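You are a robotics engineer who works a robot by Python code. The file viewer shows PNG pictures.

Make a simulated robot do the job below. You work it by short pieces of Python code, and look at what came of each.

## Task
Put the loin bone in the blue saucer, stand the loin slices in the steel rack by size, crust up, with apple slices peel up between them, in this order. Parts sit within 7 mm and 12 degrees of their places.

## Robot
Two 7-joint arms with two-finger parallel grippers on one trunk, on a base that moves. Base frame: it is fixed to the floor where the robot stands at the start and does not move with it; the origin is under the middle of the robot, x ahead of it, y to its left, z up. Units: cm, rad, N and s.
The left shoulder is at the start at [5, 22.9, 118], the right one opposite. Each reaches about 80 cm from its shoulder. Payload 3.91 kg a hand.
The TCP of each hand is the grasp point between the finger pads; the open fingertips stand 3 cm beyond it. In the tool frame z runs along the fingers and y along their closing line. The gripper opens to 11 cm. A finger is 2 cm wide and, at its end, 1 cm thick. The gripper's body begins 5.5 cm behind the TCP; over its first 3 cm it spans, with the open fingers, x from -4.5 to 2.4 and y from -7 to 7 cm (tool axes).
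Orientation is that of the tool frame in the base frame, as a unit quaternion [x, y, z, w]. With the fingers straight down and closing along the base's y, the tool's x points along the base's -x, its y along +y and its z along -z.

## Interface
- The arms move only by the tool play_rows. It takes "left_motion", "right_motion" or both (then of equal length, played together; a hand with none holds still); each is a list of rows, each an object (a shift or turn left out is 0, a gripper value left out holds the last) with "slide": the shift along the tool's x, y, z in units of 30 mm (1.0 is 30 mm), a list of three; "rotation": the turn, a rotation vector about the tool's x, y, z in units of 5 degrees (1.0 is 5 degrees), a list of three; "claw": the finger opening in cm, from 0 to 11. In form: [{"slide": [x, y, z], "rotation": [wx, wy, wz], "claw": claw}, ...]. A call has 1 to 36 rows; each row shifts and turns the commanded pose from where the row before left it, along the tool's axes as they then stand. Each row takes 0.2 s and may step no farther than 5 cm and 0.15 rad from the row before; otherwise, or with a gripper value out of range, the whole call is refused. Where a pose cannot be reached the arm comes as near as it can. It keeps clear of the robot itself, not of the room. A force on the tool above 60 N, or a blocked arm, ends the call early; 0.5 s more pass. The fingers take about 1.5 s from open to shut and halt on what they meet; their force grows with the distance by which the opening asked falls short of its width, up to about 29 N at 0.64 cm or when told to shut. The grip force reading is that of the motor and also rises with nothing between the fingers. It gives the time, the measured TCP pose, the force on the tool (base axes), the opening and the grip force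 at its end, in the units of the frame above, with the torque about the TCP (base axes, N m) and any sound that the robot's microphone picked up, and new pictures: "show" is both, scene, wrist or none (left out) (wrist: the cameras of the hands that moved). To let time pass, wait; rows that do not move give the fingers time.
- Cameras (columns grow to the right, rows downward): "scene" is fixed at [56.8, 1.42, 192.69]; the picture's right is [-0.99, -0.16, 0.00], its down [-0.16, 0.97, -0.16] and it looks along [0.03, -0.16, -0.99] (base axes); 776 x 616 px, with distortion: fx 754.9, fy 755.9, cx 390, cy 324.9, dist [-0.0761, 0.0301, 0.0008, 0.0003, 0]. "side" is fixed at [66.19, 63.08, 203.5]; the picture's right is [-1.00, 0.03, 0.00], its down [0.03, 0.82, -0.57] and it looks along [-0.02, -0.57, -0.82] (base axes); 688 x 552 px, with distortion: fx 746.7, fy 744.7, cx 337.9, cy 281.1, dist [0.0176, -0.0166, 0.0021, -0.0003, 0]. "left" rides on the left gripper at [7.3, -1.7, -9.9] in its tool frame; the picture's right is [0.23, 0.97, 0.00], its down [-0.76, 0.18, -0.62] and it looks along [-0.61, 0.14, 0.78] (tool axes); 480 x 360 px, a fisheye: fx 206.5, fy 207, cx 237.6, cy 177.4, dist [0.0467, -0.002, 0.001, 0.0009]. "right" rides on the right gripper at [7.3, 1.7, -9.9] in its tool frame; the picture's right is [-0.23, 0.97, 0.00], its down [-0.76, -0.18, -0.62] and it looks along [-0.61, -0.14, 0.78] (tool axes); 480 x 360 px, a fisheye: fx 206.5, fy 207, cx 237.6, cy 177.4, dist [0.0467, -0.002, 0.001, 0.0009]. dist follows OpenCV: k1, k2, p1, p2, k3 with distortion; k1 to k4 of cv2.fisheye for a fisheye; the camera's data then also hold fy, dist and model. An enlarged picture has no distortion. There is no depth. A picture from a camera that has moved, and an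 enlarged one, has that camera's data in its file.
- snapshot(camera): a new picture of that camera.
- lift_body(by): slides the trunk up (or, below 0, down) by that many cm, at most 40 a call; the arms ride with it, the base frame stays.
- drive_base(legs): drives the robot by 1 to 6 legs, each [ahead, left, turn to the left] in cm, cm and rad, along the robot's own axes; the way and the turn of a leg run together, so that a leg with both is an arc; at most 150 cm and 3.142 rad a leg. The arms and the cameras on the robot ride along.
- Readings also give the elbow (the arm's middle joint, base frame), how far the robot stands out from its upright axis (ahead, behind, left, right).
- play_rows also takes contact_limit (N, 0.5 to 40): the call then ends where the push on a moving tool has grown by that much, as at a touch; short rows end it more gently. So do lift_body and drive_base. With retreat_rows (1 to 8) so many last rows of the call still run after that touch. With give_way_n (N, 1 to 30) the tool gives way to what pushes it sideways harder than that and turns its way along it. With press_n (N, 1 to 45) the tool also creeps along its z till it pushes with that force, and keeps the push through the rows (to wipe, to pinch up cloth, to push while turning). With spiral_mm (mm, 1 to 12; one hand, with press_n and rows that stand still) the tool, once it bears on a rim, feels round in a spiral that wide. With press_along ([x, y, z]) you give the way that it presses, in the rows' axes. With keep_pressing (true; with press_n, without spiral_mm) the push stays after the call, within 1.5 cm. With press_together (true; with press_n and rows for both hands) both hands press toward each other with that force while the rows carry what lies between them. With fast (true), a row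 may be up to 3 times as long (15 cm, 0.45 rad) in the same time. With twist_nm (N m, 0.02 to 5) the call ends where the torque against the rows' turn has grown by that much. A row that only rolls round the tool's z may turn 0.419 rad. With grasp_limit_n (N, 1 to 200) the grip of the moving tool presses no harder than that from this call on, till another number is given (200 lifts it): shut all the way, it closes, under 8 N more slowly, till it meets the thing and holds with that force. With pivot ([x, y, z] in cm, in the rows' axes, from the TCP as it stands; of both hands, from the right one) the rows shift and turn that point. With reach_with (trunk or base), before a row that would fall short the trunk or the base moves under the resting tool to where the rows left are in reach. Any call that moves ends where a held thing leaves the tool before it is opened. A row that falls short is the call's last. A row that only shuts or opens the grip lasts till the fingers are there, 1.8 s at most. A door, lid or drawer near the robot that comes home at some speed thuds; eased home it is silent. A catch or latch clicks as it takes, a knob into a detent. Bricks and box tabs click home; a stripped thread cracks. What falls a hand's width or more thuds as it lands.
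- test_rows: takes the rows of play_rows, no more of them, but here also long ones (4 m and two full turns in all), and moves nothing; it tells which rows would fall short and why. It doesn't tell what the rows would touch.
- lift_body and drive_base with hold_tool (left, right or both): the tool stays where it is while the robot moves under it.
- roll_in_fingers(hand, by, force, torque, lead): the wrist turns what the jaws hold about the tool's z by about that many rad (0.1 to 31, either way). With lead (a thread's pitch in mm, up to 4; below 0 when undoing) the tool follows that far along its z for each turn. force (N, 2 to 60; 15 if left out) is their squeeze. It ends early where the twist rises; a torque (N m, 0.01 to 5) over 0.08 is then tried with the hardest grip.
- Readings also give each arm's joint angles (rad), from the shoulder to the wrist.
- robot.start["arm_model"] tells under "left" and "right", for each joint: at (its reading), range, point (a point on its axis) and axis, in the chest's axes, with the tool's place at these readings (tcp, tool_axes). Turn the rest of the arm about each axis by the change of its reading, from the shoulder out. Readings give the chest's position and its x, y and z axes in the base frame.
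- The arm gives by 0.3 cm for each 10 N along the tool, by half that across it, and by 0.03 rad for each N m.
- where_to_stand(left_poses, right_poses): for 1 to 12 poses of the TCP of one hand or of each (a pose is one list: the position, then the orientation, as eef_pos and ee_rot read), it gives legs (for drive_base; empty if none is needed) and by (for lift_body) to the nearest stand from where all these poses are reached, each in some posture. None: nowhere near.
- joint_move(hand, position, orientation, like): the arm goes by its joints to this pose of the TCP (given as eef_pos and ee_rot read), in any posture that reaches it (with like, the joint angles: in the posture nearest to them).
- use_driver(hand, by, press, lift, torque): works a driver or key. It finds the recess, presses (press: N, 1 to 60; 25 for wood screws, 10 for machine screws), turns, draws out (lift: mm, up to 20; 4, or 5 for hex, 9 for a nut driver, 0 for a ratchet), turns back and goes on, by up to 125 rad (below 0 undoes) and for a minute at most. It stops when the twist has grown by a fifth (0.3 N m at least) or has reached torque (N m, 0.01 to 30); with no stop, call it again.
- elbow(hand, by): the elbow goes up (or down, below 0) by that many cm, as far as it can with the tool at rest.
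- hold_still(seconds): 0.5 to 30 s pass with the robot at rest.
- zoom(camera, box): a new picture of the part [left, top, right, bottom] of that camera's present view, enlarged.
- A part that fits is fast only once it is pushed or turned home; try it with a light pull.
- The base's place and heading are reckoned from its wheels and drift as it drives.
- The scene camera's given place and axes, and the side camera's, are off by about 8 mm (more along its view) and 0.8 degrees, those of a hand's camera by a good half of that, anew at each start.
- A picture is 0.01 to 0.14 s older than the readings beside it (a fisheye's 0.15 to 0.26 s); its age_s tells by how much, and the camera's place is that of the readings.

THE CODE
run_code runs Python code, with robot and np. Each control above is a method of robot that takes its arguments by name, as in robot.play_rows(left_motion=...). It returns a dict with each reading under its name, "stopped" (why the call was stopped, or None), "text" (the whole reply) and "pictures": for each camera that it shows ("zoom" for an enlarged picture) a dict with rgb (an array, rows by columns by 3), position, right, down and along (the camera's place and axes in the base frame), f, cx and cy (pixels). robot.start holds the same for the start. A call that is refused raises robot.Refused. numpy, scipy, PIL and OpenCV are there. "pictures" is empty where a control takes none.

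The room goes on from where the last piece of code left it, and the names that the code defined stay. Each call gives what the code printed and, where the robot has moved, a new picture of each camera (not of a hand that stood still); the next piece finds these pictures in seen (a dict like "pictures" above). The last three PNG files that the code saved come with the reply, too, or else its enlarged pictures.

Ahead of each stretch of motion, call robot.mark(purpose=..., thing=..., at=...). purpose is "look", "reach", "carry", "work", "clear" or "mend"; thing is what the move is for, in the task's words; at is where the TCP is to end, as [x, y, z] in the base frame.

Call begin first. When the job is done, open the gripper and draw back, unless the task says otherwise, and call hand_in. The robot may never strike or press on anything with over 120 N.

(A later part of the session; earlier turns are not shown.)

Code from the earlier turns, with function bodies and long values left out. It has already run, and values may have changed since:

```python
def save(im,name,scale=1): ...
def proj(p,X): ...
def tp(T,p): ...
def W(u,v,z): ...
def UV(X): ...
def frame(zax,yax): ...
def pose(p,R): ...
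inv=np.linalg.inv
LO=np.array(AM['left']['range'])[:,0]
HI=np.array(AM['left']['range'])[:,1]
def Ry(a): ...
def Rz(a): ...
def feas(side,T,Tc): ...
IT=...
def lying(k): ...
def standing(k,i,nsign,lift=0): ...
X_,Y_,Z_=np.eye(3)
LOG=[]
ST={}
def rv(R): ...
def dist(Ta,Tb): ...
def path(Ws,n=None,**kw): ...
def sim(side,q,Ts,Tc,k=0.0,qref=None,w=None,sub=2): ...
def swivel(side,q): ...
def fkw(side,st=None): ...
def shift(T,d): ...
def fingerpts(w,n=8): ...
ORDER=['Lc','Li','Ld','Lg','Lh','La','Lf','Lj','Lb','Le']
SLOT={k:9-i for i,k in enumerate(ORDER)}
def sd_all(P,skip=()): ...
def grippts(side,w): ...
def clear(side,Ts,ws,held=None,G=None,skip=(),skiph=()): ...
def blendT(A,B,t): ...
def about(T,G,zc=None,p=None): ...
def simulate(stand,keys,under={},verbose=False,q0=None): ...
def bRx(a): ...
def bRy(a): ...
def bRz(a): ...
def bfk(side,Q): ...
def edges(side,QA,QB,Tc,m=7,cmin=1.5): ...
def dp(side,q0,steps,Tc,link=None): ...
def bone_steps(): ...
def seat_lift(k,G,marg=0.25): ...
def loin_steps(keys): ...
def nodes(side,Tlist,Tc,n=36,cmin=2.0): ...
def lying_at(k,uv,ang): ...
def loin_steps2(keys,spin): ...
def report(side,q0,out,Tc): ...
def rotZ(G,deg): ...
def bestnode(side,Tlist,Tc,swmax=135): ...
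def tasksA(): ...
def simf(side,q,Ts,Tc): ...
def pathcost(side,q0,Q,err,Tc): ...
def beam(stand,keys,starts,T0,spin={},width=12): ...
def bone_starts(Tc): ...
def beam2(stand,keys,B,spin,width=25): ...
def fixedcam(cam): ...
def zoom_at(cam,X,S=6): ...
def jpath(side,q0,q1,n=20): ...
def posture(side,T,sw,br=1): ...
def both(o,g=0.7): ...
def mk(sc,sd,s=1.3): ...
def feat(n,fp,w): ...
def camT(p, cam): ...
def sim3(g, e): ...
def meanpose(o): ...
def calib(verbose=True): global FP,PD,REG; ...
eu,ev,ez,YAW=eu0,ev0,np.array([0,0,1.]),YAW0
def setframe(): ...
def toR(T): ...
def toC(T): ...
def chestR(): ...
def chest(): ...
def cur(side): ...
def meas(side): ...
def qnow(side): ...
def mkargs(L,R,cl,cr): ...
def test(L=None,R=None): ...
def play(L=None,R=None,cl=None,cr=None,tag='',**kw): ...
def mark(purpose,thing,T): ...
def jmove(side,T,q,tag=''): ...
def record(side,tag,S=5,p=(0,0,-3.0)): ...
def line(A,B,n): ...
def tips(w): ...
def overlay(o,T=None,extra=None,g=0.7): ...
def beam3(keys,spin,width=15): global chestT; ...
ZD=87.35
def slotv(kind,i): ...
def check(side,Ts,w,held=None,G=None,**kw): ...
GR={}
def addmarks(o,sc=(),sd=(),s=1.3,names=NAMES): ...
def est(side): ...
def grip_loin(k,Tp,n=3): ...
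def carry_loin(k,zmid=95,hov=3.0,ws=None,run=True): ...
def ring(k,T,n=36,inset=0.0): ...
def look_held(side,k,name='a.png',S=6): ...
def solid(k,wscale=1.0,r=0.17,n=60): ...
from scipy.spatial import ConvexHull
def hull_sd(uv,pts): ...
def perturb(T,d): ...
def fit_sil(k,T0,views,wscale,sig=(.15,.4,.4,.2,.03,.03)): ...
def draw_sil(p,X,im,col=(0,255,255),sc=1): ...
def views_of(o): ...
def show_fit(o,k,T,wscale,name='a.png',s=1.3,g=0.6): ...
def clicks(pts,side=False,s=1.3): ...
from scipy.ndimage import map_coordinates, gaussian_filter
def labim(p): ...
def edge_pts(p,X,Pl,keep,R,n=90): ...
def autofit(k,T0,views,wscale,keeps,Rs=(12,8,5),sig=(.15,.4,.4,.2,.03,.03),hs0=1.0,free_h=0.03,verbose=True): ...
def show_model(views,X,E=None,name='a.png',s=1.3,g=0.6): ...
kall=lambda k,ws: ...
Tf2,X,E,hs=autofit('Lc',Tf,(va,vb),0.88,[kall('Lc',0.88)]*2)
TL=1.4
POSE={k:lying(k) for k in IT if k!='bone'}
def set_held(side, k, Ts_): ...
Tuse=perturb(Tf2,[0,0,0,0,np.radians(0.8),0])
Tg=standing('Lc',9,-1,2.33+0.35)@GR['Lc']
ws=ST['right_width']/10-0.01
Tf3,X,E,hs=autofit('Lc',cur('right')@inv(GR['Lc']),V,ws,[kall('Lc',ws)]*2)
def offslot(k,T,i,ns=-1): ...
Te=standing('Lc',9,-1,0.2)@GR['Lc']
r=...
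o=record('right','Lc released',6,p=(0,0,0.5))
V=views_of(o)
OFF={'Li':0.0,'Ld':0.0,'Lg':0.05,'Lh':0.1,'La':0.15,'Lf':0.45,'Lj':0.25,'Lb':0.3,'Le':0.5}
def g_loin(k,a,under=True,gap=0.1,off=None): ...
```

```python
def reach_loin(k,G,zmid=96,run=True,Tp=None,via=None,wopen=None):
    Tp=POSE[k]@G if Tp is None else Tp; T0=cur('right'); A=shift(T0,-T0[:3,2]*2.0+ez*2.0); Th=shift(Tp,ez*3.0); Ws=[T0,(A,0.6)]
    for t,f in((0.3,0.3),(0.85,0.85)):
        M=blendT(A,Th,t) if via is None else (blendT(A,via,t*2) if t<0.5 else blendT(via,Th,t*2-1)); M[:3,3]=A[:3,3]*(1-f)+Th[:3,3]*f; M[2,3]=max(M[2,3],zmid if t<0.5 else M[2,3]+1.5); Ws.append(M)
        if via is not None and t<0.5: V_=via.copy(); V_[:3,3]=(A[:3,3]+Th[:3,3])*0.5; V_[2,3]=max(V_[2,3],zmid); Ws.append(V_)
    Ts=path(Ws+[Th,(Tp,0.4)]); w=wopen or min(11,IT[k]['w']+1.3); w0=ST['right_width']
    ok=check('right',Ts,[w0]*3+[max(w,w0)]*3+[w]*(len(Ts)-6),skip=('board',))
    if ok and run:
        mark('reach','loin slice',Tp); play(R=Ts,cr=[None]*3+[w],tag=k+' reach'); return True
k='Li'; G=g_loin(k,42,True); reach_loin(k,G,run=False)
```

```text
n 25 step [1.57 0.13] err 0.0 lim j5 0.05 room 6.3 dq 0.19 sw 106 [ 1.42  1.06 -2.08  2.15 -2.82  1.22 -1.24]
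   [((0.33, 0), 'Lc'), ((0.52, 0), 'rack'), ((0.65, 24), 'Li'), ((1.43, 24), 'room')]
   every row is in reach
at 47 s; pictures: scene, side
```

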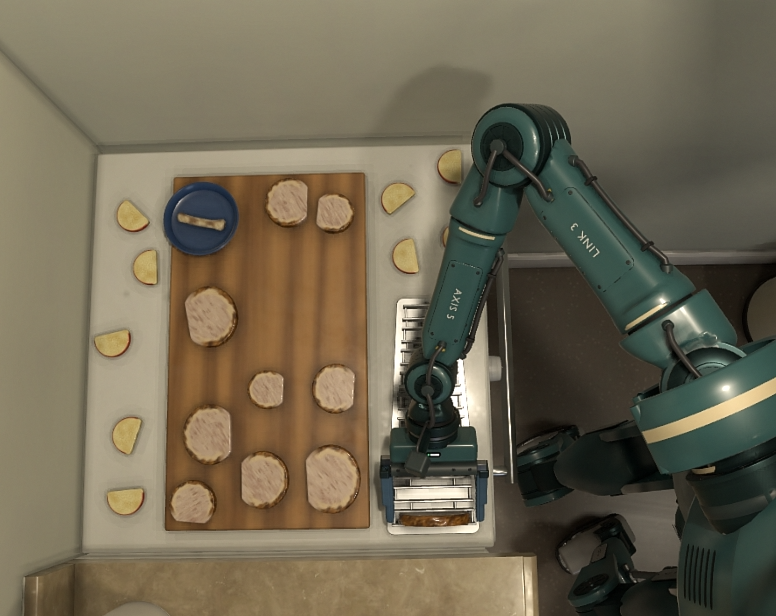

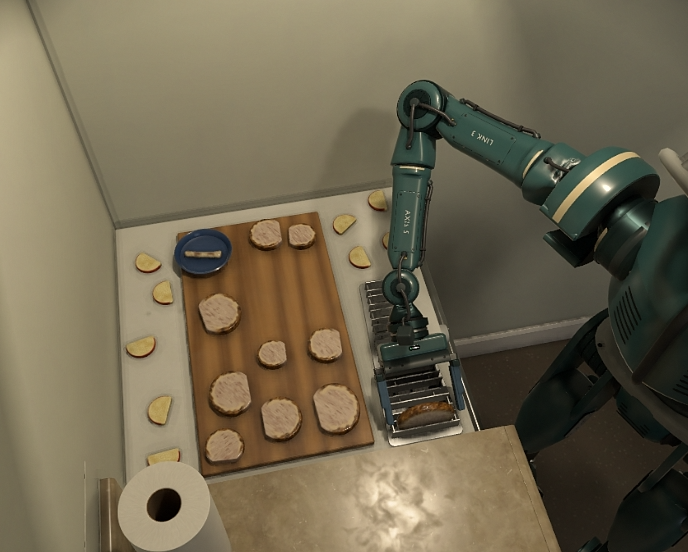

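```python
def check(side,Ts,w,held=None,G=None,i0=3,**kw):
    o=sim(side,qnow(side),Ts,chest()); Q=np.array([a[0] for a in o]); m=np.minimum(Q-LO,HI-Q); j=np.unravel_index(m.argmin(),m.shape)[1]
    P=[cur(side)]+Ts; st_=np.array([dist(a,b) for a,b in zip(P[:-1],P[1:])]).max(0)
    c=clear(side,Ts[i0:],w[i0:] if hasattr(w,'__len__') else w,held,G,**kw); t=test(**{side[0].upper():Ts})
    print('  n',len(Ts),'step',st_.round(2),'err %.1f lim j%d %.2f room %.1f dq %.2f sw %.0f'%(max(a[1][0]+10*a[1][1] for a in o),j+1,m.min(),min(a[3] for a in o),np.abs(np.diff(Q,axis=0)).max() if len(Q)>1 else 0,swivel(side,Q[-1])),Q[-1].round(2))
    print('  ',[(n,v[0],v[1]+i0) for v,n in c],t); return t=='every row is in reach' and c[0][0][0]>0.2 and min(a[3] for a in o)>1
def droop(G,deg,slide=0.0):   # grip after the slice has sagged
    return inv(pose(-X_*slide,Ry(np.radians(deg))))@G
def carry_way(k,Tp,Th,G,zmid):
    cp=(Tp@inv(G))[:3,3]; ch=(Th@inv(G))[:3,3]; Ws=[Tp,(shift(Tp,ez*2.2),0.7)]
    for t,f in((0.3,0.12),(0.78,0.65),(1.0,1.0)):
        p=cp*(1-f)+ch*f; p[2]=zmid if t<1 else ch[2]+0.8
        if t>0.5: p=p-ev*(1.5 if t<1 else 0.3)*(1 if UV(cp)[1]>UV(ch)[1]-8 else 0)
        Ws.append(about(blendT(Tp,Th,t),G,p=p))
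    return Ws+[(Th,0.6)]
def grip_carry(k,sag=5,slide=0.3,strain=0.14,zmid=95,way=None):
    G=inv(POSE[k])@est('right'); Gi=inv(G); Gi[1,3]=0; G0=inv(Gi); print('   centre in tool',Gi[:3,3].round(2))
    GR[k]=G=droop(G0,sag,slide); Tq=standing(k,SLOT[k],-1,2.33+0.75)@G; Ts=path((way or carry_way)(k,cur('right'),Tq,G,zmid))
    if not check('right',Ts,IT[k]['w']*(1-strain),k,G,skip=('board',),skiph=('board',)): return False
    play(R=[cur('right')],cr=IT[k]['w']*(1-strain)-0.1,tag=k+' grip',grasp_limit_n=9)
    if ST['right_finger_force']<2: return False
    mark('carry','loin slice',standing(k,SLOT[k],-1,0.5)@G); play(R=Ts,tag=k+' carry'); return True
def coarse(k,T0,views,ws,keeps):
    P0=solid(k,ws,n=30); best=None
    for tl in np.radians(np.arange(-10,10.1,2)):
        for dv in np.arange(-0.45,0.46,0.15):
            for dz in(-0.3,0,0.3):
                X=tp(perturb(T0,[0,dv,dz,tl,0,0]),P0); sc=0
                for p,kp in zip(views,keeps):
                    uv=proj(p,X); hv=ConvexHull(uv).vertices; h=uv[hv]; m=(h+np.roll(h,1,0))/2; tg=h-np.roll(h,1,0); L=np.linalg.norm(tg,axis=1); nr=np.c_[tg[:,1],-tg[:,0]]/L[:,None]; ok=kp(P0[hv])
                    I=labim(p); f=lambda q:map_coordinates(I[...,1],[q[:,1],q[:,0]],order=1,mode='nearest')
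                    sc+=(np.clip(abs(f(m-4*nr)-f(m+4*nr)),0,0.25)*L*ok).sum()/(L*ok).sum()
                if best is None or sc>best[0]: best=(sc,[0,dv,dz,tl,0,0])
    return perturb(T0,best[1])
def measure_held(k,side='right',ns=-1,keepside=None,init=None):
    o=record(side,k+' over slot',6,p=(0,0,0.5)); V=views_of(o); ws=ST[side+'_width']/IT[k]['w']-0.01
    keeps=[kall(k,ws),keepside or (lambda P:(abs(P[:,1])<0.95*ws*IT[k]['w']/2)&(P[:,0]>-0.5))]
    T0=cur(side)@inv(GR[k]); T1=coarse(k,T0,V,ws,keeps) if init is None else perturb(T0,init)
    Tf,X,E,hs=autofit(k,T1,V,ws,keeps,Rs=(9,6,4),hs0=0.99,free_h=0.01,sig=(.15,.4,.4,.2,.015,.03)); show_model(V,X,E); offslot(k,Tf,SLOT[k],ns); return Tf
k='Li'
if reach_loin(k,g_loin(k,42,True)) and grip_carry(k): Tf=measure_held(k)
```

```text
n 25 step [1.57 0.13] err 0.0 lim j5 0.05 room 6.3 dq 0.19 sw 106 [ 1.42  1.06 -2.08  2.15 -2.82  1.22 -1.24]
   [('Li', 0.65, 24), ('room', 1.43, 24), ('Lc', 2.06, 20), ('rack', 2.09, 24)] every row is in reach
  Li reach right at [63.3  -3.62 89.03] err [-0.05  0.07  0.01] [ 0.   -0.2  -0.21] F [-1.9  0.5  6.7] w 10.99 gf 0.0 q [ 1.51  1.04 -2.18  2.16 -2.81  1.21 -1.19] sw 109
    t 52.7 stopped None chest z 121.17 []
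   centre in tool [0.58 0.   2.58]
  n 22 step [1.63 0.12] err 0.0 lim j5 0.06 room 5.5 dq 0.14 sw 110 [ 1.51  1.6  -2.17  2.21 -0.89  0.4  -1.36]
   [('held/rack', 0.75, 21), ('held/Lc', 1.8, 21), ('Lc', 2.01, 21), ('rack', 2.87, 21)] every row is in reach
  Li grip right at [63.4  -3.68 89.06] err [0.05 0.01 0.03] [ 0.02 -0.29 -0.26] F [-0.3  0.7  8.6] w 9.18 gf 4.4 q [ 1.51  1.04 -2.18  2.15 -2.81  1.21 -1.19] sw 109
    t 54.6 stopped None chest z 121.15 []
  Li carry right at [62.61 -3.86 96.26] err [12.09 -0.12  3.42] [-54.73 -57.64  53.1 ] F [0.1 0.4 0.6] w 8.02 gf 0.1 q [ 1.68  1.22 -1.98  2.2  -2.19  1.14 -1.25] sw 100
    t 56.7 stopped stopped in row 8 (right hand): the held thing left the tool; the commanded pose is now the measured one chest z 121.09 ['stopped in row 8 (right hand): the held thing left the tool; the commanded pose is now the measured one']
  shift [-0.09  0.08 -0.01] turn [-0.1 -0.1 -0.1] h,t scale 0.947 1.003 n [31, 24] inliers 0.67
  centre off [12.9  -1.87  5.57] tilt [-46.5 -61.2  47.2] bottom off u,v [16.08 -2.4 ] above dividers 5.68
at 57 s; pictures: scene, right, side, a.png
```

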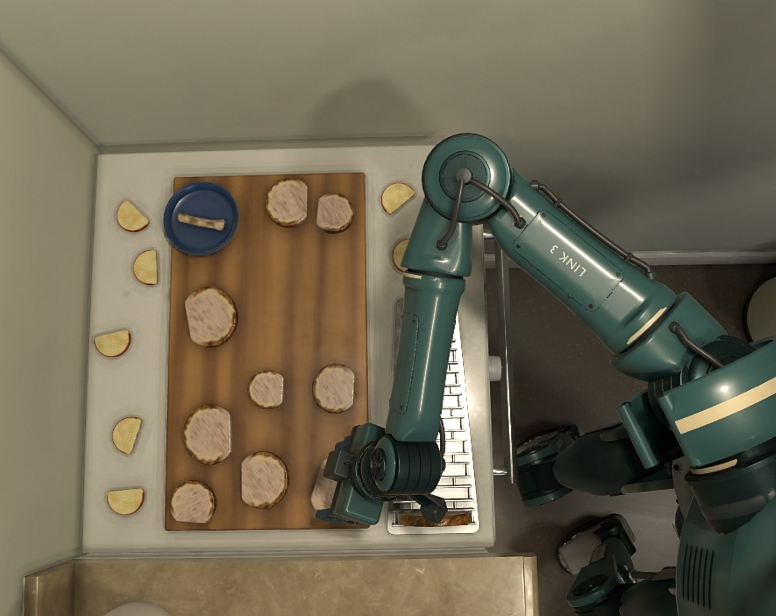

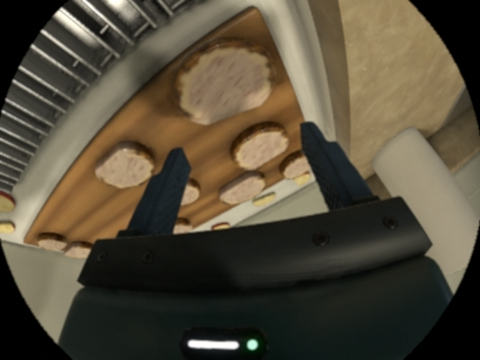

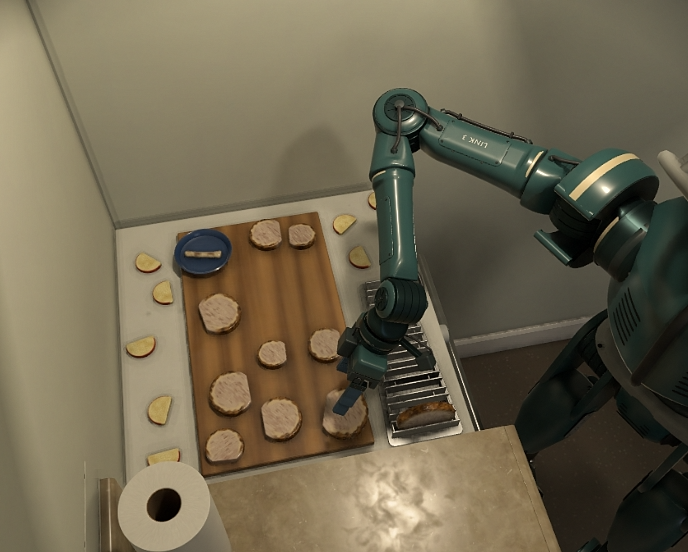

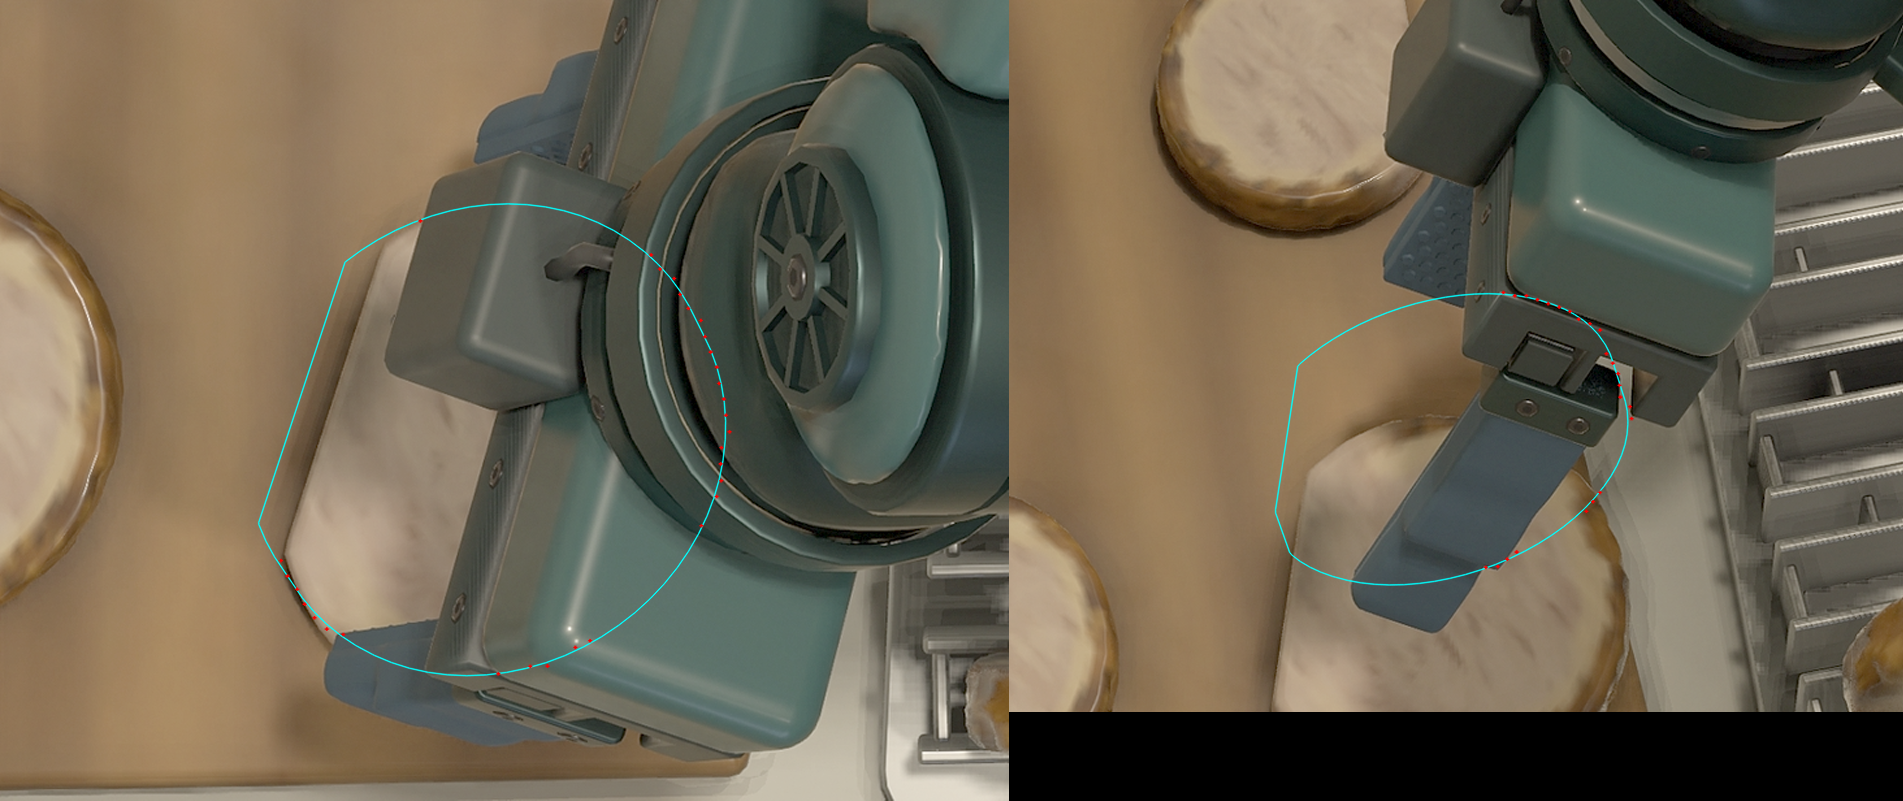

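```python
for tag,s in LOG[-12:]:
    T=toC(s['T']['right']); F=np.array(s['right_contact_force']); M=np.array(s['right_torque'])*100
    low=tp(T,fingerpts(s['right_width'],2)); f2=tp(toC(fkw('right',s)),fingerpts(s['right_width'],2))
    print('%10s'%tag,'F',UV(F).round(1),'M',UV(M).round(0),'lowest',low[:,2].min().round(2),f2[:,2].min().round(2),'w',s['right_width'],s['right_finger_force'],'t',s['t'])
z1=camT(zoom_at('side',W(63.5,-3,87),5),'side'); z0=camT(zoom_at('scene',W(63.5,-3,87),5),'scene')
T0=lying_at('Li',(63.3,-2.6),163)
show_model((z0,z1),tp(T0,solid('Li')))
```

```text
Lc hover F [-0.3 -0.6 -0.8] M [-1.  1.  1.] lowest 88.29 88.27 w 11.01 0.0 t 34.7
   Lc down F [0.4 0.3 1.1] M [-3. -4.  0.] lowest 86.39 86.37 w 11.01 0.0 t 35.9
   Lc grip F [ 0.2 -0.3  1.2] M [ 0. -5. -2.] lowest 86.42 86.4 w 8.46 8.3 t 38.4
      ease F [-0.3  1.4  0.1] M [-6.  0.  1.] lowest 86.42 86.39 w 9.25 1.4 t 39.2
      firm F [-0.3 -0.2  0.4] M [-2.  2. -2.] lowest 86.38 86.34 w 8.94 4.2 t 40.0
  Lc carry F [-0.  -0.8  0.9] M [ 2.  2. -1.] lowest 90.4 90.45 w 8.9 2.9 t 44.1
   upright F [ 0.4 -0.5 -1.7] M [-2. -3. -2.] lowest 90.09 90.11 w 8.92 2.4 t 45.2
    insert F [-0.1 -0.3 -0.7] M [-5.  2.  2.] lowest 87.78 87.81 w 8.92 2.5 t 46.6
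      open F [-0.  -1.2  0.1] M [2. 1. 0.] lowest 87.73 87.73 w 11.0 0.0 t 47.4
  Li reach F [-1.9  0.5  6.7] M [-3. -1. -4.] lowest 86.12 86.15 w 10.99 0.0 t 52.7
   Li grip F [-0.3  0.7  8.6] M [-7. -8. -4.] lowest 86.13 86.2 w 9.18 4.4 t 54.6
  Li carry F [0.1 0.4 0.6] M [-1.  1. -3.] lowest 91.97 91.94 w 8.02 0.1 t 56.7
at 57 s; pictures: a.png
```

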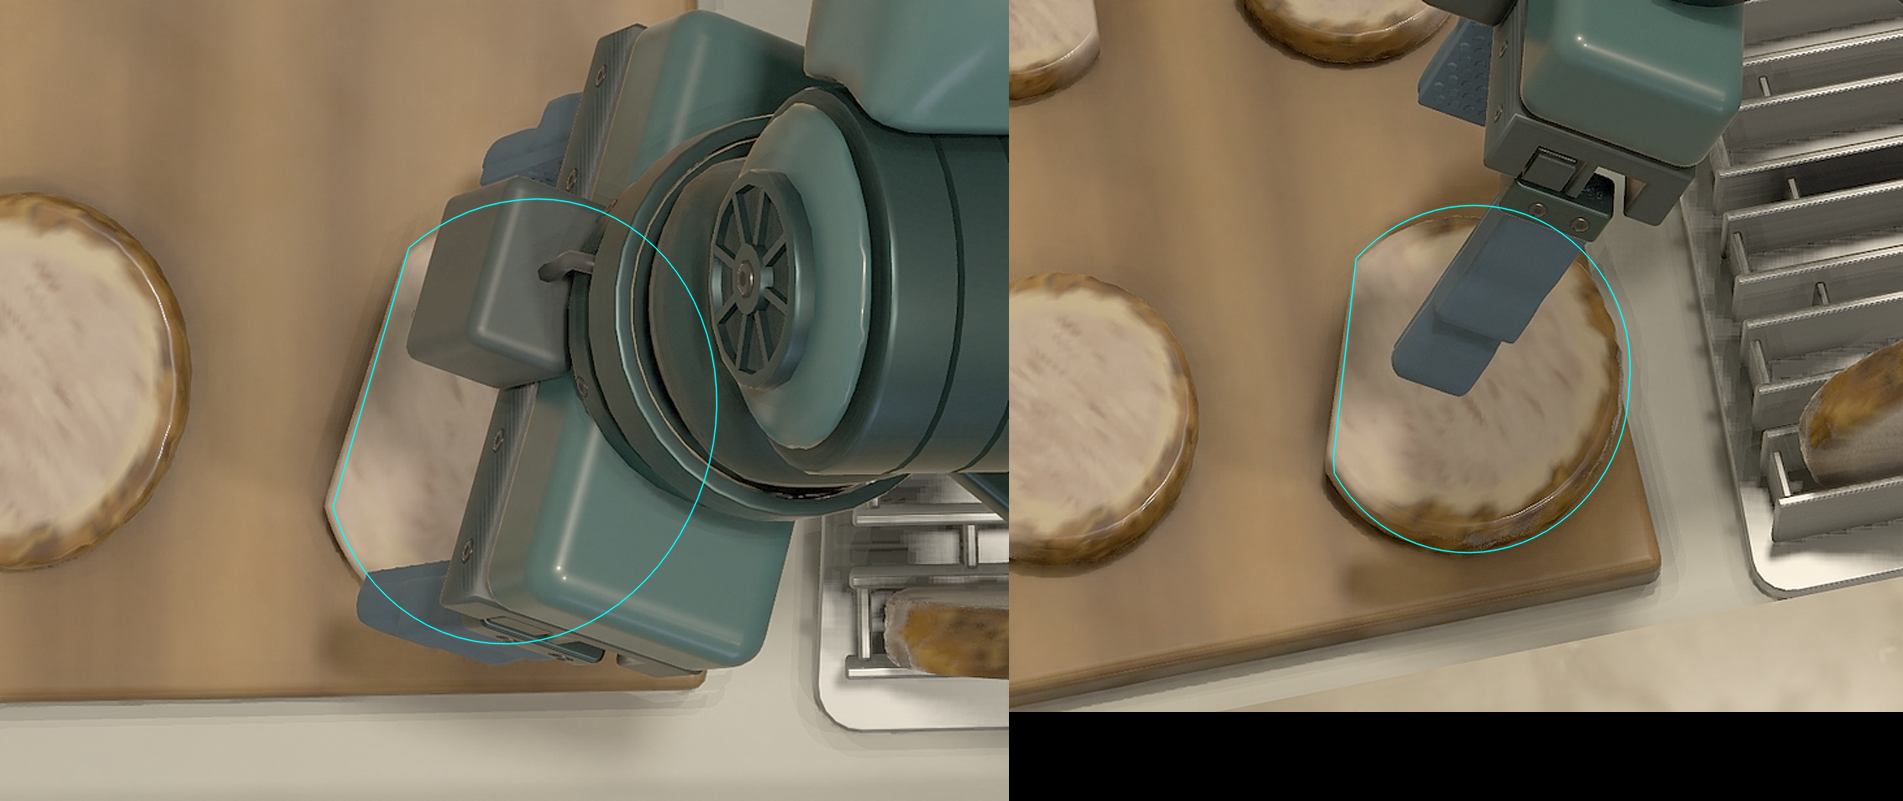

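```python
def fit_lying(k,T0,keeps=None,S=6,Rs=(10,6,4),show=True):
    V=(camT(zoom_at('scene',T0[:3,3],S),'scene'),camT(zoom_at('side',T0[:3,3],S),'side'))
    keeps=keeps or [lambda P:np.ones(len(P),bool)]*2
    Tf,X,E,hs=autofit(k,T0,V,1.0,keeps,Rs=Rs,sig=(.4,.4,.02,.001,.001,.1),free_h=0.005)
    if show: show_model(V,X,E)
    ang=np.degrees(np.arctan2(Tf[:3,0]@ev,Tf[:3,0]@eu)); print(' ',k,UV(Tf[:3,3]).round(2),round(ang,1)); return pose([*Tf[:2,3],T0[2,3]],Rz(YAW+np.radians(ang)))
POSE['Li']=fit_lying('Li',lying_at('Li',(63.45,-2.65),163),[lambda P:(P[:,0]<-2.2),lambda P:(P[:,1]<2.5)|(P[:,0]<-2)])
```

```text
shift [ 0.08  0.14 -0.01] turn [-0.  -0.  -1.7] h,t scale 0.984 0.595 n [28, 69] inliers 0.82
  Li [63.53 -2.51 86.72] 161.3
at 57 s; pictures: a.png
```

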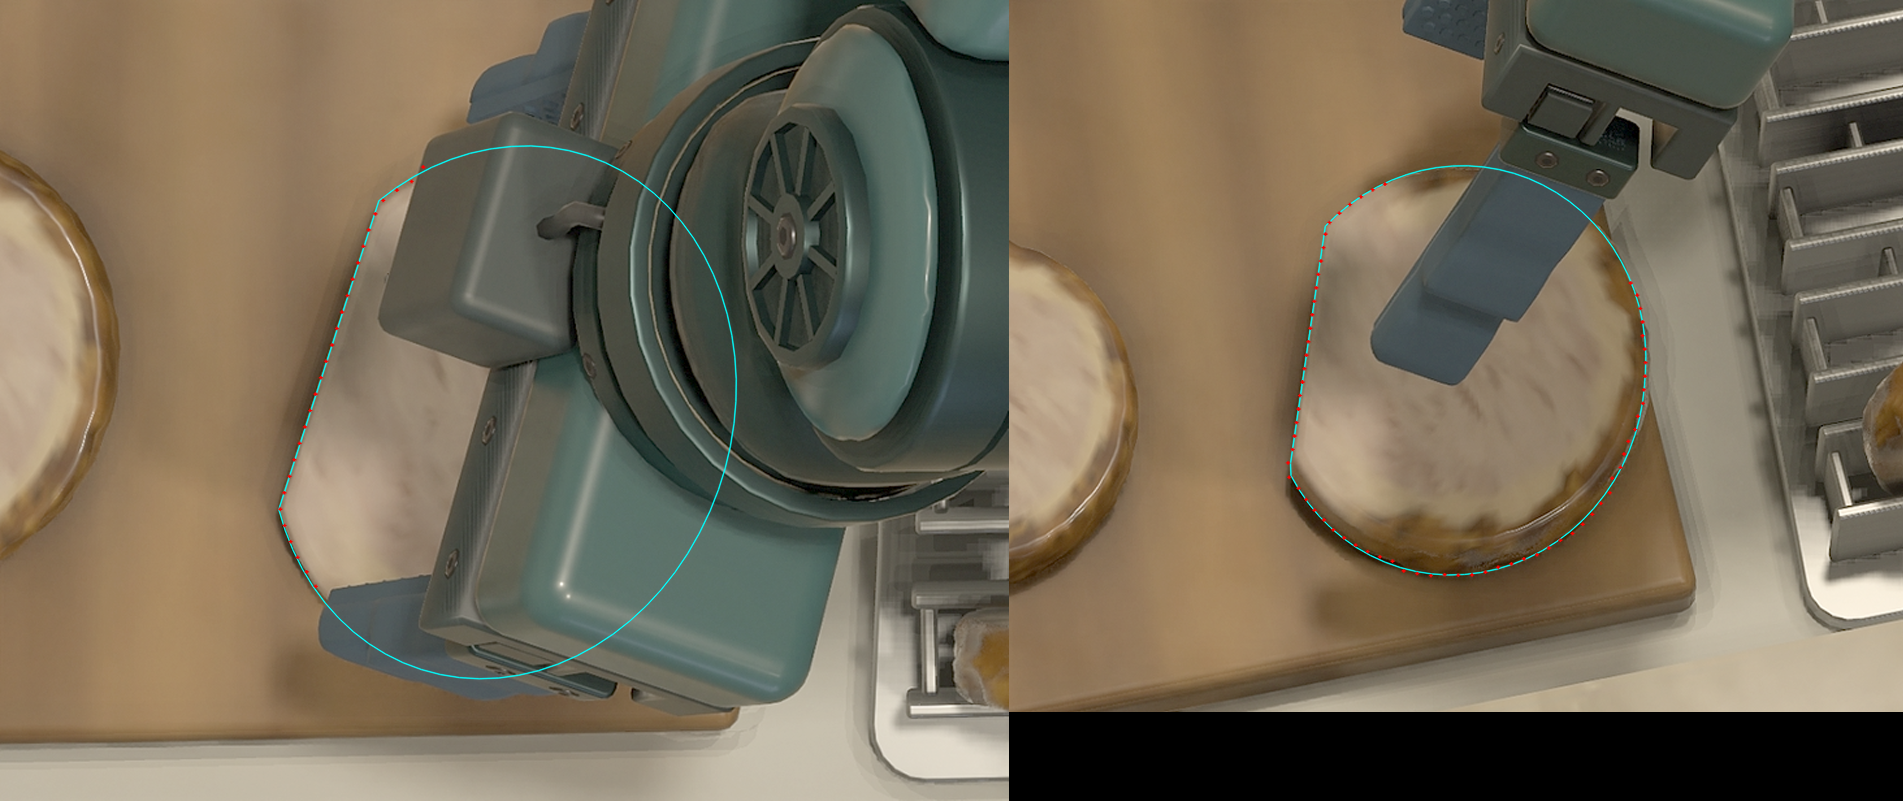

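```python
for a,u,y in [(42,True,0),(42,True,10),(42,True,14),(35,True,8),(38,True,12),(48,False,0),(52,False,0),(52,False,5)]:
    G=rotZ(g_loin('Li',a,u,0.25,0.15),y); Tp=POSE['Li']@G; Gd=droop(G,8,0.4); Te=standing('Li',8,-1,0.6)@Gd
    f=feas('right',Tp,chest())
    print(a,u,y,[(n,v[0]) for v,n in clear('right',[Tp,shift(Tp,ez*2)],10.8,skip=('board','Li','room'))],'| put',[(n,v[0]) for v,n in clear('right',[Te],8.5,skip=('Li',))[:2]])
```

```text
42 True 0 [('Lc', -0.41), ('rack', 2.24), ('Lf', 3.73), ('Lh', 5.76)] | put [('rack', 0.57), ('Lc', 2.13)]
42 True 10 [('Lc', -0.09), ('rack', 2.24), ('Lf', 3.6), ('Lh', 6.72)] | put [('rack', -0.31), ('Lc', 2.01)]
42 True 14 [('Lc', -0.69), ('rack', 2.24), ('Lf', 3.65), ('Lh', 6.88)] | put [('rack', -0.65), ('Lc', 1.96)]
35 True 8 [('Lc', 0.67), ('Lf', 3.56), ('rack', 3.99), ('Lh', 6.39)] | put [('rack', -0.26), ('Lc', 2.03)]
38 True 12 [('Lc', -0.24), ('rack', 3.25), ('Lf', 3.61), ('Lh', 6.83)] | put [('rack', -0.55), ('Lc', 1.98)]
48 False 0 [('Lc', -0.19), ('rack', 2.28), ('Lf', 3.81), ('Lh', 5.91)] | put [('rack', 0.7), ('Lc', 2.13)]
52 False 0 [('Lc', -0.32), ('rack', 1.65), ('Lf', 3.88), ('Lh', 6.02)] | put [('rack', 0.79), ('Lc', 2.13)]
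52 False 5 [('Lc', -0.54), ('rack', 1.65), ('Lf', 3.72), ('Lh', 6.49)] | put [('rack', 0.34), ('Lc', 2.07)]
at 57 s; pictures: none, as the robot has not moved
```

```python
for a,u,y in [(28,True,0),(30,True,0),(32,True,0),(34,True,0),(32,True,4),(34,True,4),(36,False,0),(40,False,0),(43,False,0)]:
    G=rotZ(g_loin('Li',a,u,0.25,0.2),y); Tp=POSE['Li']@G; Gd=droop(G,8,0.4); Te=standing('Li',8,-1,0.9)@Gd
    print(a,u,y,[(n,v[0]) for v,n in clear('right',[Tp,shift(Tp,ez*2)],10.8,skip=('board','Li','room'))[:2]],'| put',[(n,v[0]) for v,n in clear('right',[Te],8.5,skip=('Li',))[:2]])
```

```text
28 True 0 [('Lc', 0.15), ('Lf', 3.62)] | put [('rack', 0.45), ('Lc', 2.14)]
30 True 0 [('Lc', -0.32), ('Lf', 3.64)] | put [('rack', 0.72), ('Lc', 2.14)]
32 True 0 [('Lc', -0.44), ('Lf', 3.65)] | put [('rack', 0.75), ('Lc', 2.14)]
34 True 0 [('Lc', -0.38), ('Lf', 3.67)] | put [('rack', 0.78), ('Lc', 2.14)]
32 True 4 [('Lc', -0.03), ('Lf', 3.57)] | put [('rack', 0.39), ('Lc', 2.09)]
34 True 4 [('Lc', -0.08), ('Lf', 3.59)] | put [('rack', 0.42), ('Lc', 2.09)]
36 False 0 [('Lc', 1.54), ('Lf', 3.69)] | put [('rack', -1.05), ('room', 1.6)]
40 False 0 [('Lc', 1.01), ('rack', 3.5)] | put [('rack', 0.05), ('Lc', 2.14)]
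43 False 0 [('Lc', 0.45), ('rack', 3.05)] | put [('rack', 0.89), ('Lc', 2.14)]
at 57 s; pictures: none, as the robot has not moved
```

```python
GAP=0.25
def err(side,gain=0.85): return (meas(side)[:3,3]-cur(side)[:3,3])*gain
def descend(side,Tp,n=3,tag='down',cl=None):
    T=shift(Tp,-err(side)); r=play(**{side[0].upper():line(cur(side),T,n)},tag=tag,contact_limit=3)
    if r['stopped']:
        play(**{side[0].upper():[shift(cur(side),ez*0.15)]*2},tag='ease up')
    return r
def squeeze(k,strain=0.115,side='right',w=None,lim=14):
    w=(w or IT[k]['w'])*(1-strain); a=side[0].upper()
    play(**{a:[cur(side)],'c'+side[0]:w-0.1},tag=k+' grip',grasp_limit_n=lim)
    if ST[side+'_width']>w+0.15: play(**{a:[cur(side)]*3},tag='wait')
    return ST[side+'_width']<w+0.15 and ST[side+'_finger_force']>2
k='Li'; G0=g_loin(k,0,True,GAP); Tp=POSE[k]@G0; print('cam',UV(Tp[:3,0]),UV(cur('right')[:3,0]))
Ts=path([cur('right'),shift(Tp,ez*3.2),(shift(Tp,ez*1.6),0.5)])
if check('right',Ts,10.8,skip=('board',)):
    mark('mend','second loin slice',Tp); play(R=Ts,cr=10.8,tag='over Li')
    descend('right',Tp)
    o=record('right','Li straddled',6,p=(0,0,2)); save(overlay(o,extra=ring('Li',POSE['Li'])),'a.png',1.3)
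```

```text
cam [-0.947  0.32   0.   ] [-0.861  0.345 -0.373]
  n 8 step [1.15 0.12] err 0.0 lim j4 0.32 room 12.9 dq 0.15 sw 105 [ 1.61  0.97 -1.98  1.79 -1.63  1.2  -1.59]
   [('Li', 0.79, 7), ('room', 1.28, 6), ('Lf', 4.02, 7), ('rack', 4.85, 7)] every row is in reach
  over Li right at [63.33 -2.33 90.98] err [-0.01  0.12  0.1 ] [-0.17 -0.16  0.03] F [-0.4  0.2 -0.7] w 10.81 gf 0.0 q [ 1.59  0.97 -1.95  1.79 -1.64  1.22 -1.59] sw 104
    t 58.6 stopped None chest z 121.09 []
  down right at [63.31 -2.49 89.2 ] err [-0.03  0.06  0.01] [-0.23 -0.16  0.07] F [-0.1  0.   0.2] w 10.81 gf 0.1 q [ 1.58  0.96 -1.99  1.77 -1.66  1.17 -1.58] sw 106
    t 59.7 stopped None chest z 121.1 []
at 60 s; pictures: scene, right, side, a.png
```

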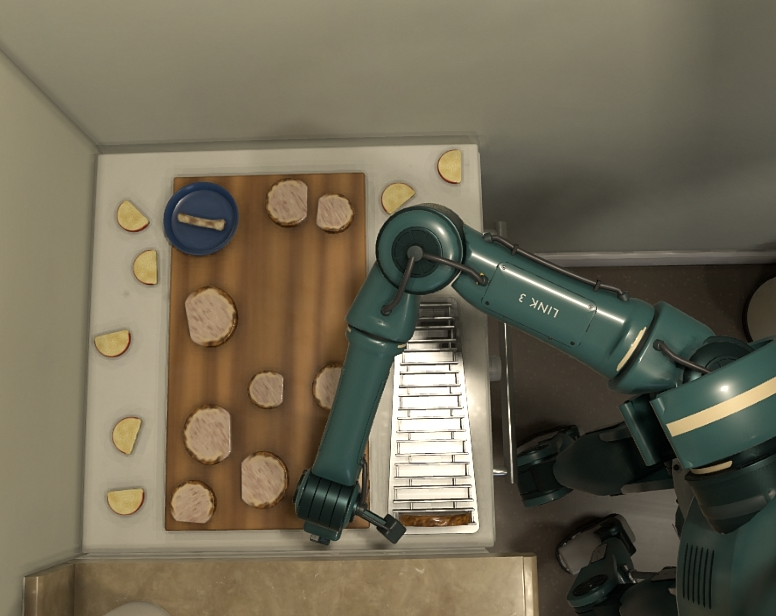

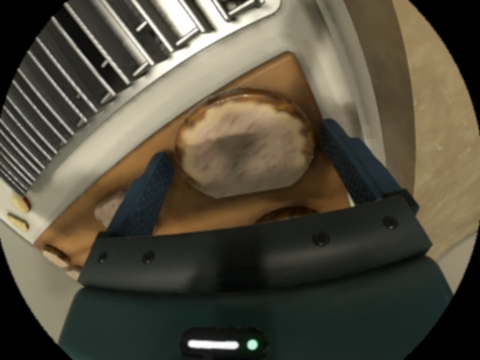

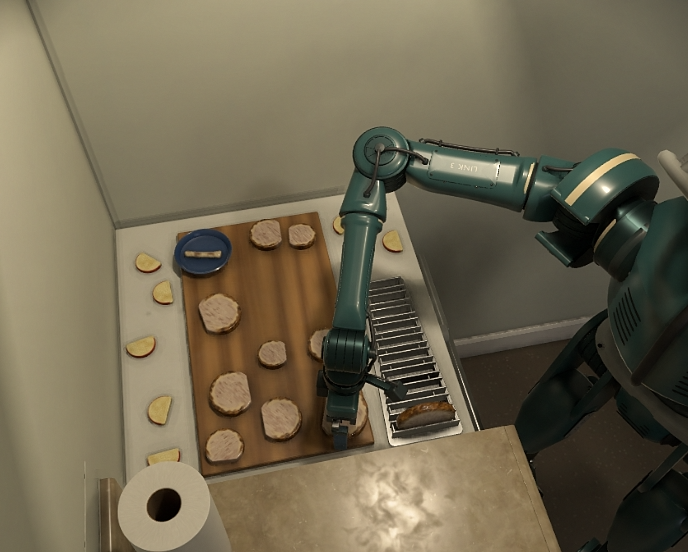

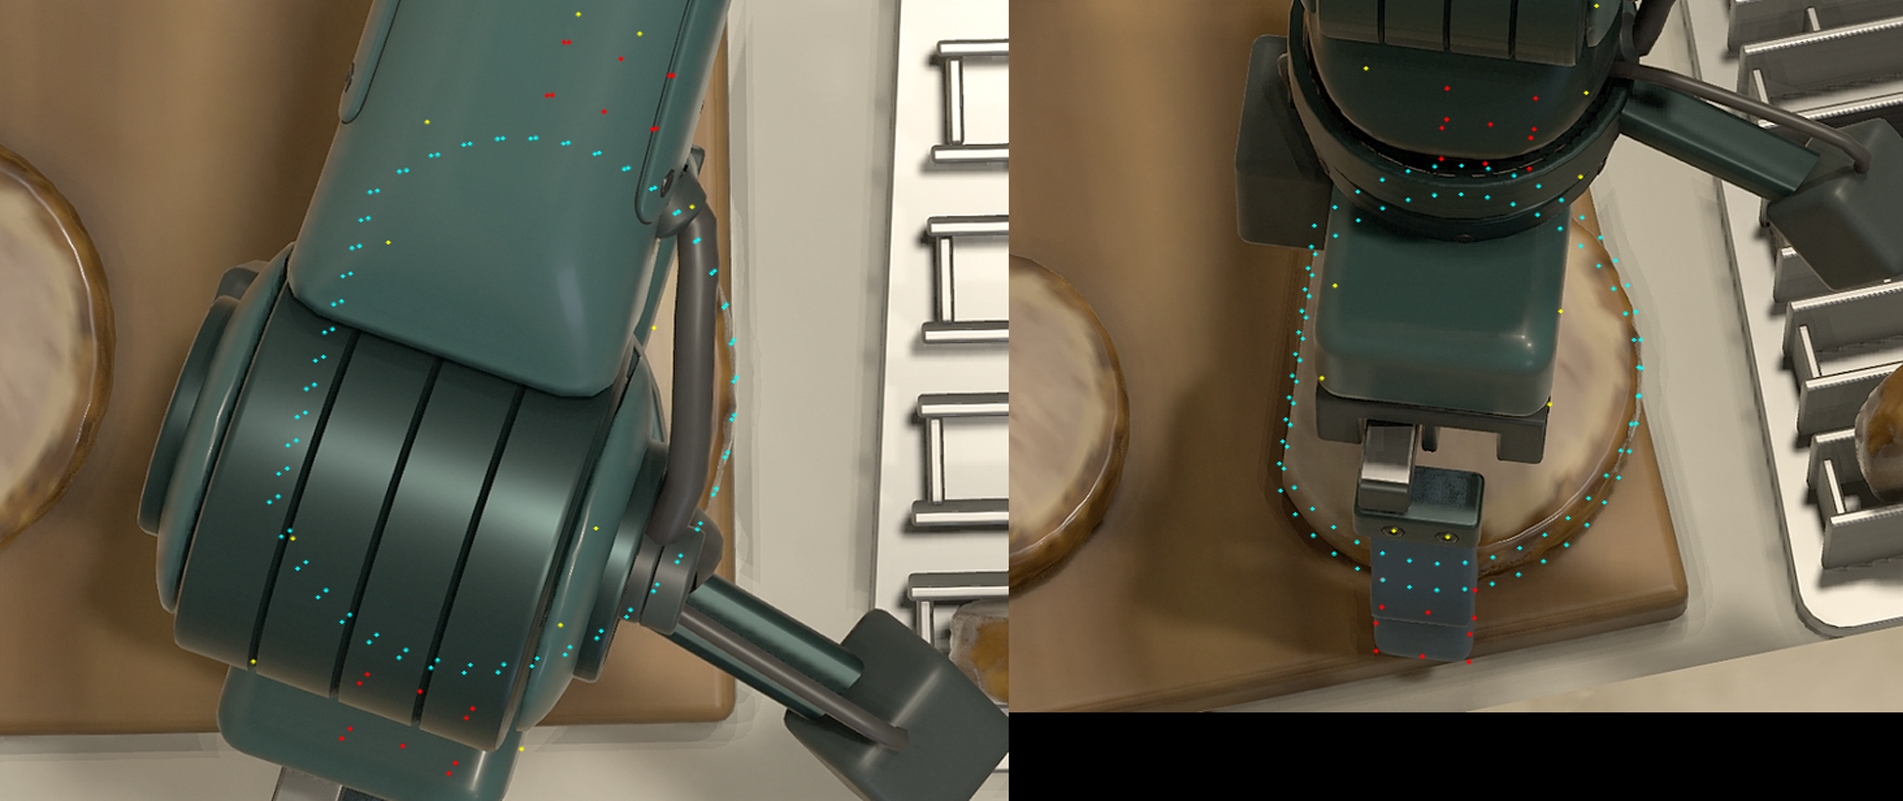

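```python
def retilt(k,L2,u,a=42,off=None,n=7,a0=0):
    off=OFF.get(k,0.3) if off is None else off; s=np.arange(1,n+1)/n; s=0.35*s*s*(3-2*s)+0.65*s
    return [L2@g_loin(k,max(1.01,a0+(a-a0)*t),u,GAP+0.25*np.sin(np.pi*t)+0.3*t,1.2+(off-1.2)*t) for t in s]
k='Li'; L2=lying_at(k,(64.5,-4.2),-172); OFF['Li']=0.15
if squeeze(k,0.08):
    T0=cur('right'); G=inv(POSE[k])@T0; T1=L2@G
    Ts=path([T0,shift(blendT(T0,T1,0.15),ez*0.4),shift(blendT(T0,T1,0.85),ez*0.4),T1],n=6)
    play(R=Ts,tag='turn'); play(R=[cur('right')],cr=10.8,tag='open'); POSE[k]=L2
    Ts=retilt(k,L2,True)
    if check('right',Ts,10.8,skip=('board',)):
        play(R=Ts,tag='slant')
        POSE[k]=fit_lying(k,L2,[lambda P:(P[:,0]<-0.5),lambda P:(P[:,0]<-0.5)|(P[:,1]<-2)])
```

```text
Li grip right at [63.27 -2.47 89.21] err [-0.07  0.07  0.02] [-0.21 -0.14  0.12] F [-0.1 -0.4 -0.4] w 8.79 gf 6.2 q [ 1.58  0.96 -1.99  1.77 -1.66  1.17 -1.58] sw 106
    t 61.0 stopped None chest z 121.1 []
  turn right at [63.62 -2.8  89.41] err [-0.74  1.51  0.21] [ -0.12  -0.23 -21.74] F [-0.5 -0.6  0.1] w 8.64 gf 2.4 q [ 1.58  0.97 -1.98  1.76 -1.65  1.18 -1.68] sw 106
    t 62.1 stopped stopped in row 4 (right hand): the held thing left the tool; the commanded pose is now the measured one chest z 121.1 ['stopped in row 4 (right hand): the held thing left the tool; the commanded pose is now the measured one']
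  open right at [63.55 -2.84 89.53] err [-0.07 -0.05  0.12] [ 0.   -0.02  0.04] F [ 0.3 -0.1 -0.6] w 10.87 gf 0.0 q [ 1.58  0.97 -1.98  1.77 -1.66  1.18 -1.68] sw 106
    t 62.8 stopped None chest z 121.1 []
  n 7 step [1.55 0.39] err 0.0 lim j5 0.03 room 11.6 dq 0.21 sw 107 [ 1.45  1.14 -2.1   2.19 -2.84  1.14 -1.33]
   [('Li', 0.65, 3), ('Lf', 1.85, 6), ('room', 1.88, 6), ('rack', 2.54, 6)] every row is in reach
Traceback (most recent call last):
  File "code67", line 12, in <module>
    play(R=Ts,tag='slant')
    ~~~~^^^^^^^^^^^^^^^^^^
  File "code44", line 25, in play
    r=upd(robot.play_rows(**mkargs(L,R,cl,cr),**kw),tag)
          ~~~~~~~~~~~~~~~^^^^^^^^^^^^^^^^^^^^^^^^^^
Refused: row 1 steps farther than a row can; nothing moved
at 63 s; pictures: scene, right, side
```

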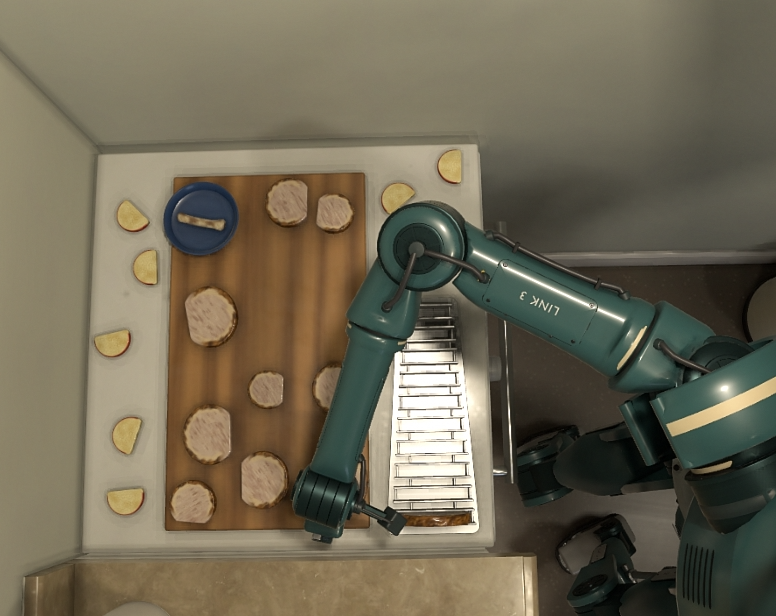

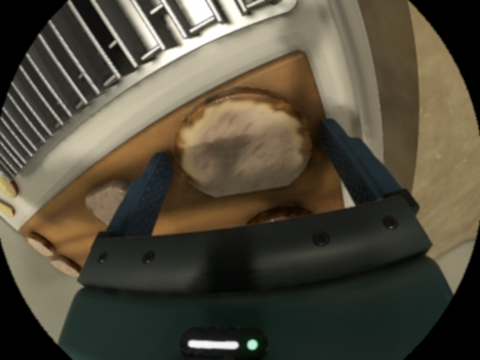

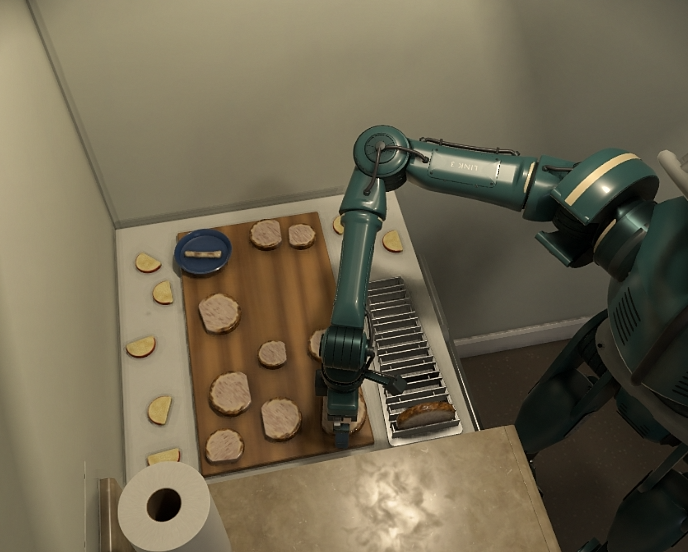

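```python
def squeeze(k,comp=1.0,side='right',w=None,lim=14,wait=3):
    w=(w or IT[k]['w'])-comp; a=side[0].upper()
    play(**{a:[cur(side)]*(1+wait),'c'+side[0]:w-0.06},tag=k+' grip',grasp_limit_n=lim)
    return abs(ST[side+'_width']-w)<0.15 and ST[side+'_finger_force']>1.5
k='Li'; Tm=toC(LOG[-2][1]['T']['right']); P1=Tm@inv(G); ang=np.degrees(np.arctan2(P1[:3,0]@ev,P1[:3,0]@eu)); POSE[k]=lying_at(k,UV(P1[:3,3])[:2],ang); print(UV(POSE[k][:3,3]),ang)
mark('mend','second loin slice',L2@G)
if squeeze(k,1.0):
    T0=cur('right'); G=inv(POSE[k])@T0; T1=shift(L2@G,-ez*0.15)
    r=play(R=line(T0,T1,5),tag='turn')
    if not r['stopped']:
        play(R=[cur('right')],cr=10.8,tag='open'); POSE[k]=L2
        Ts=retilt(k,L2,True)
        if check('right',Ts,10.8,skip=('board',)):
            play(R=Ts,tag='slant')
            POSE[k]=fit_lying(k,L2,[lambda P:(P[:,0]<-0.5),lambda P:(P[:,0]<-0.5)|(P[:,1]<-2)])
```

```text
[63.79  -2.729 86.73 ] 166.28544665307365
  Li grip right at [63.56 -2.87 89.6 ] err [-0.06 -0.07  0.19] [-0.01 -0.01 -0.01] F [ 0.5 -0.4  1.5] w 8.46 gf 4.6 q [ 1.58  0.97 -1.98  1.77 -1.65  1.18 -1.68] sw 106
    t 64.5 stopped None chest z 121.1 []
  turn right at [63.67 -2.92 89.47] err [-0.69  1.41  0.22] [ -0.07  -0.01 -20.17] F [-0.5  0.1  0.1] w 8.63 gf 6.2 q [ 1.57  0.97 -1.97  1.76 -1.66  1.18 -1.72] sw 105
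    t 65.2 stopped stopped in row 2 (right hand): the held thing left the tool; the commanded pose is now the measured one chest z 121.1 ['stopped in row 2 (right hand): the held thing left the tool; the commanded pose is now the measured one']
at 65 s; pictures: scene, right, side
```

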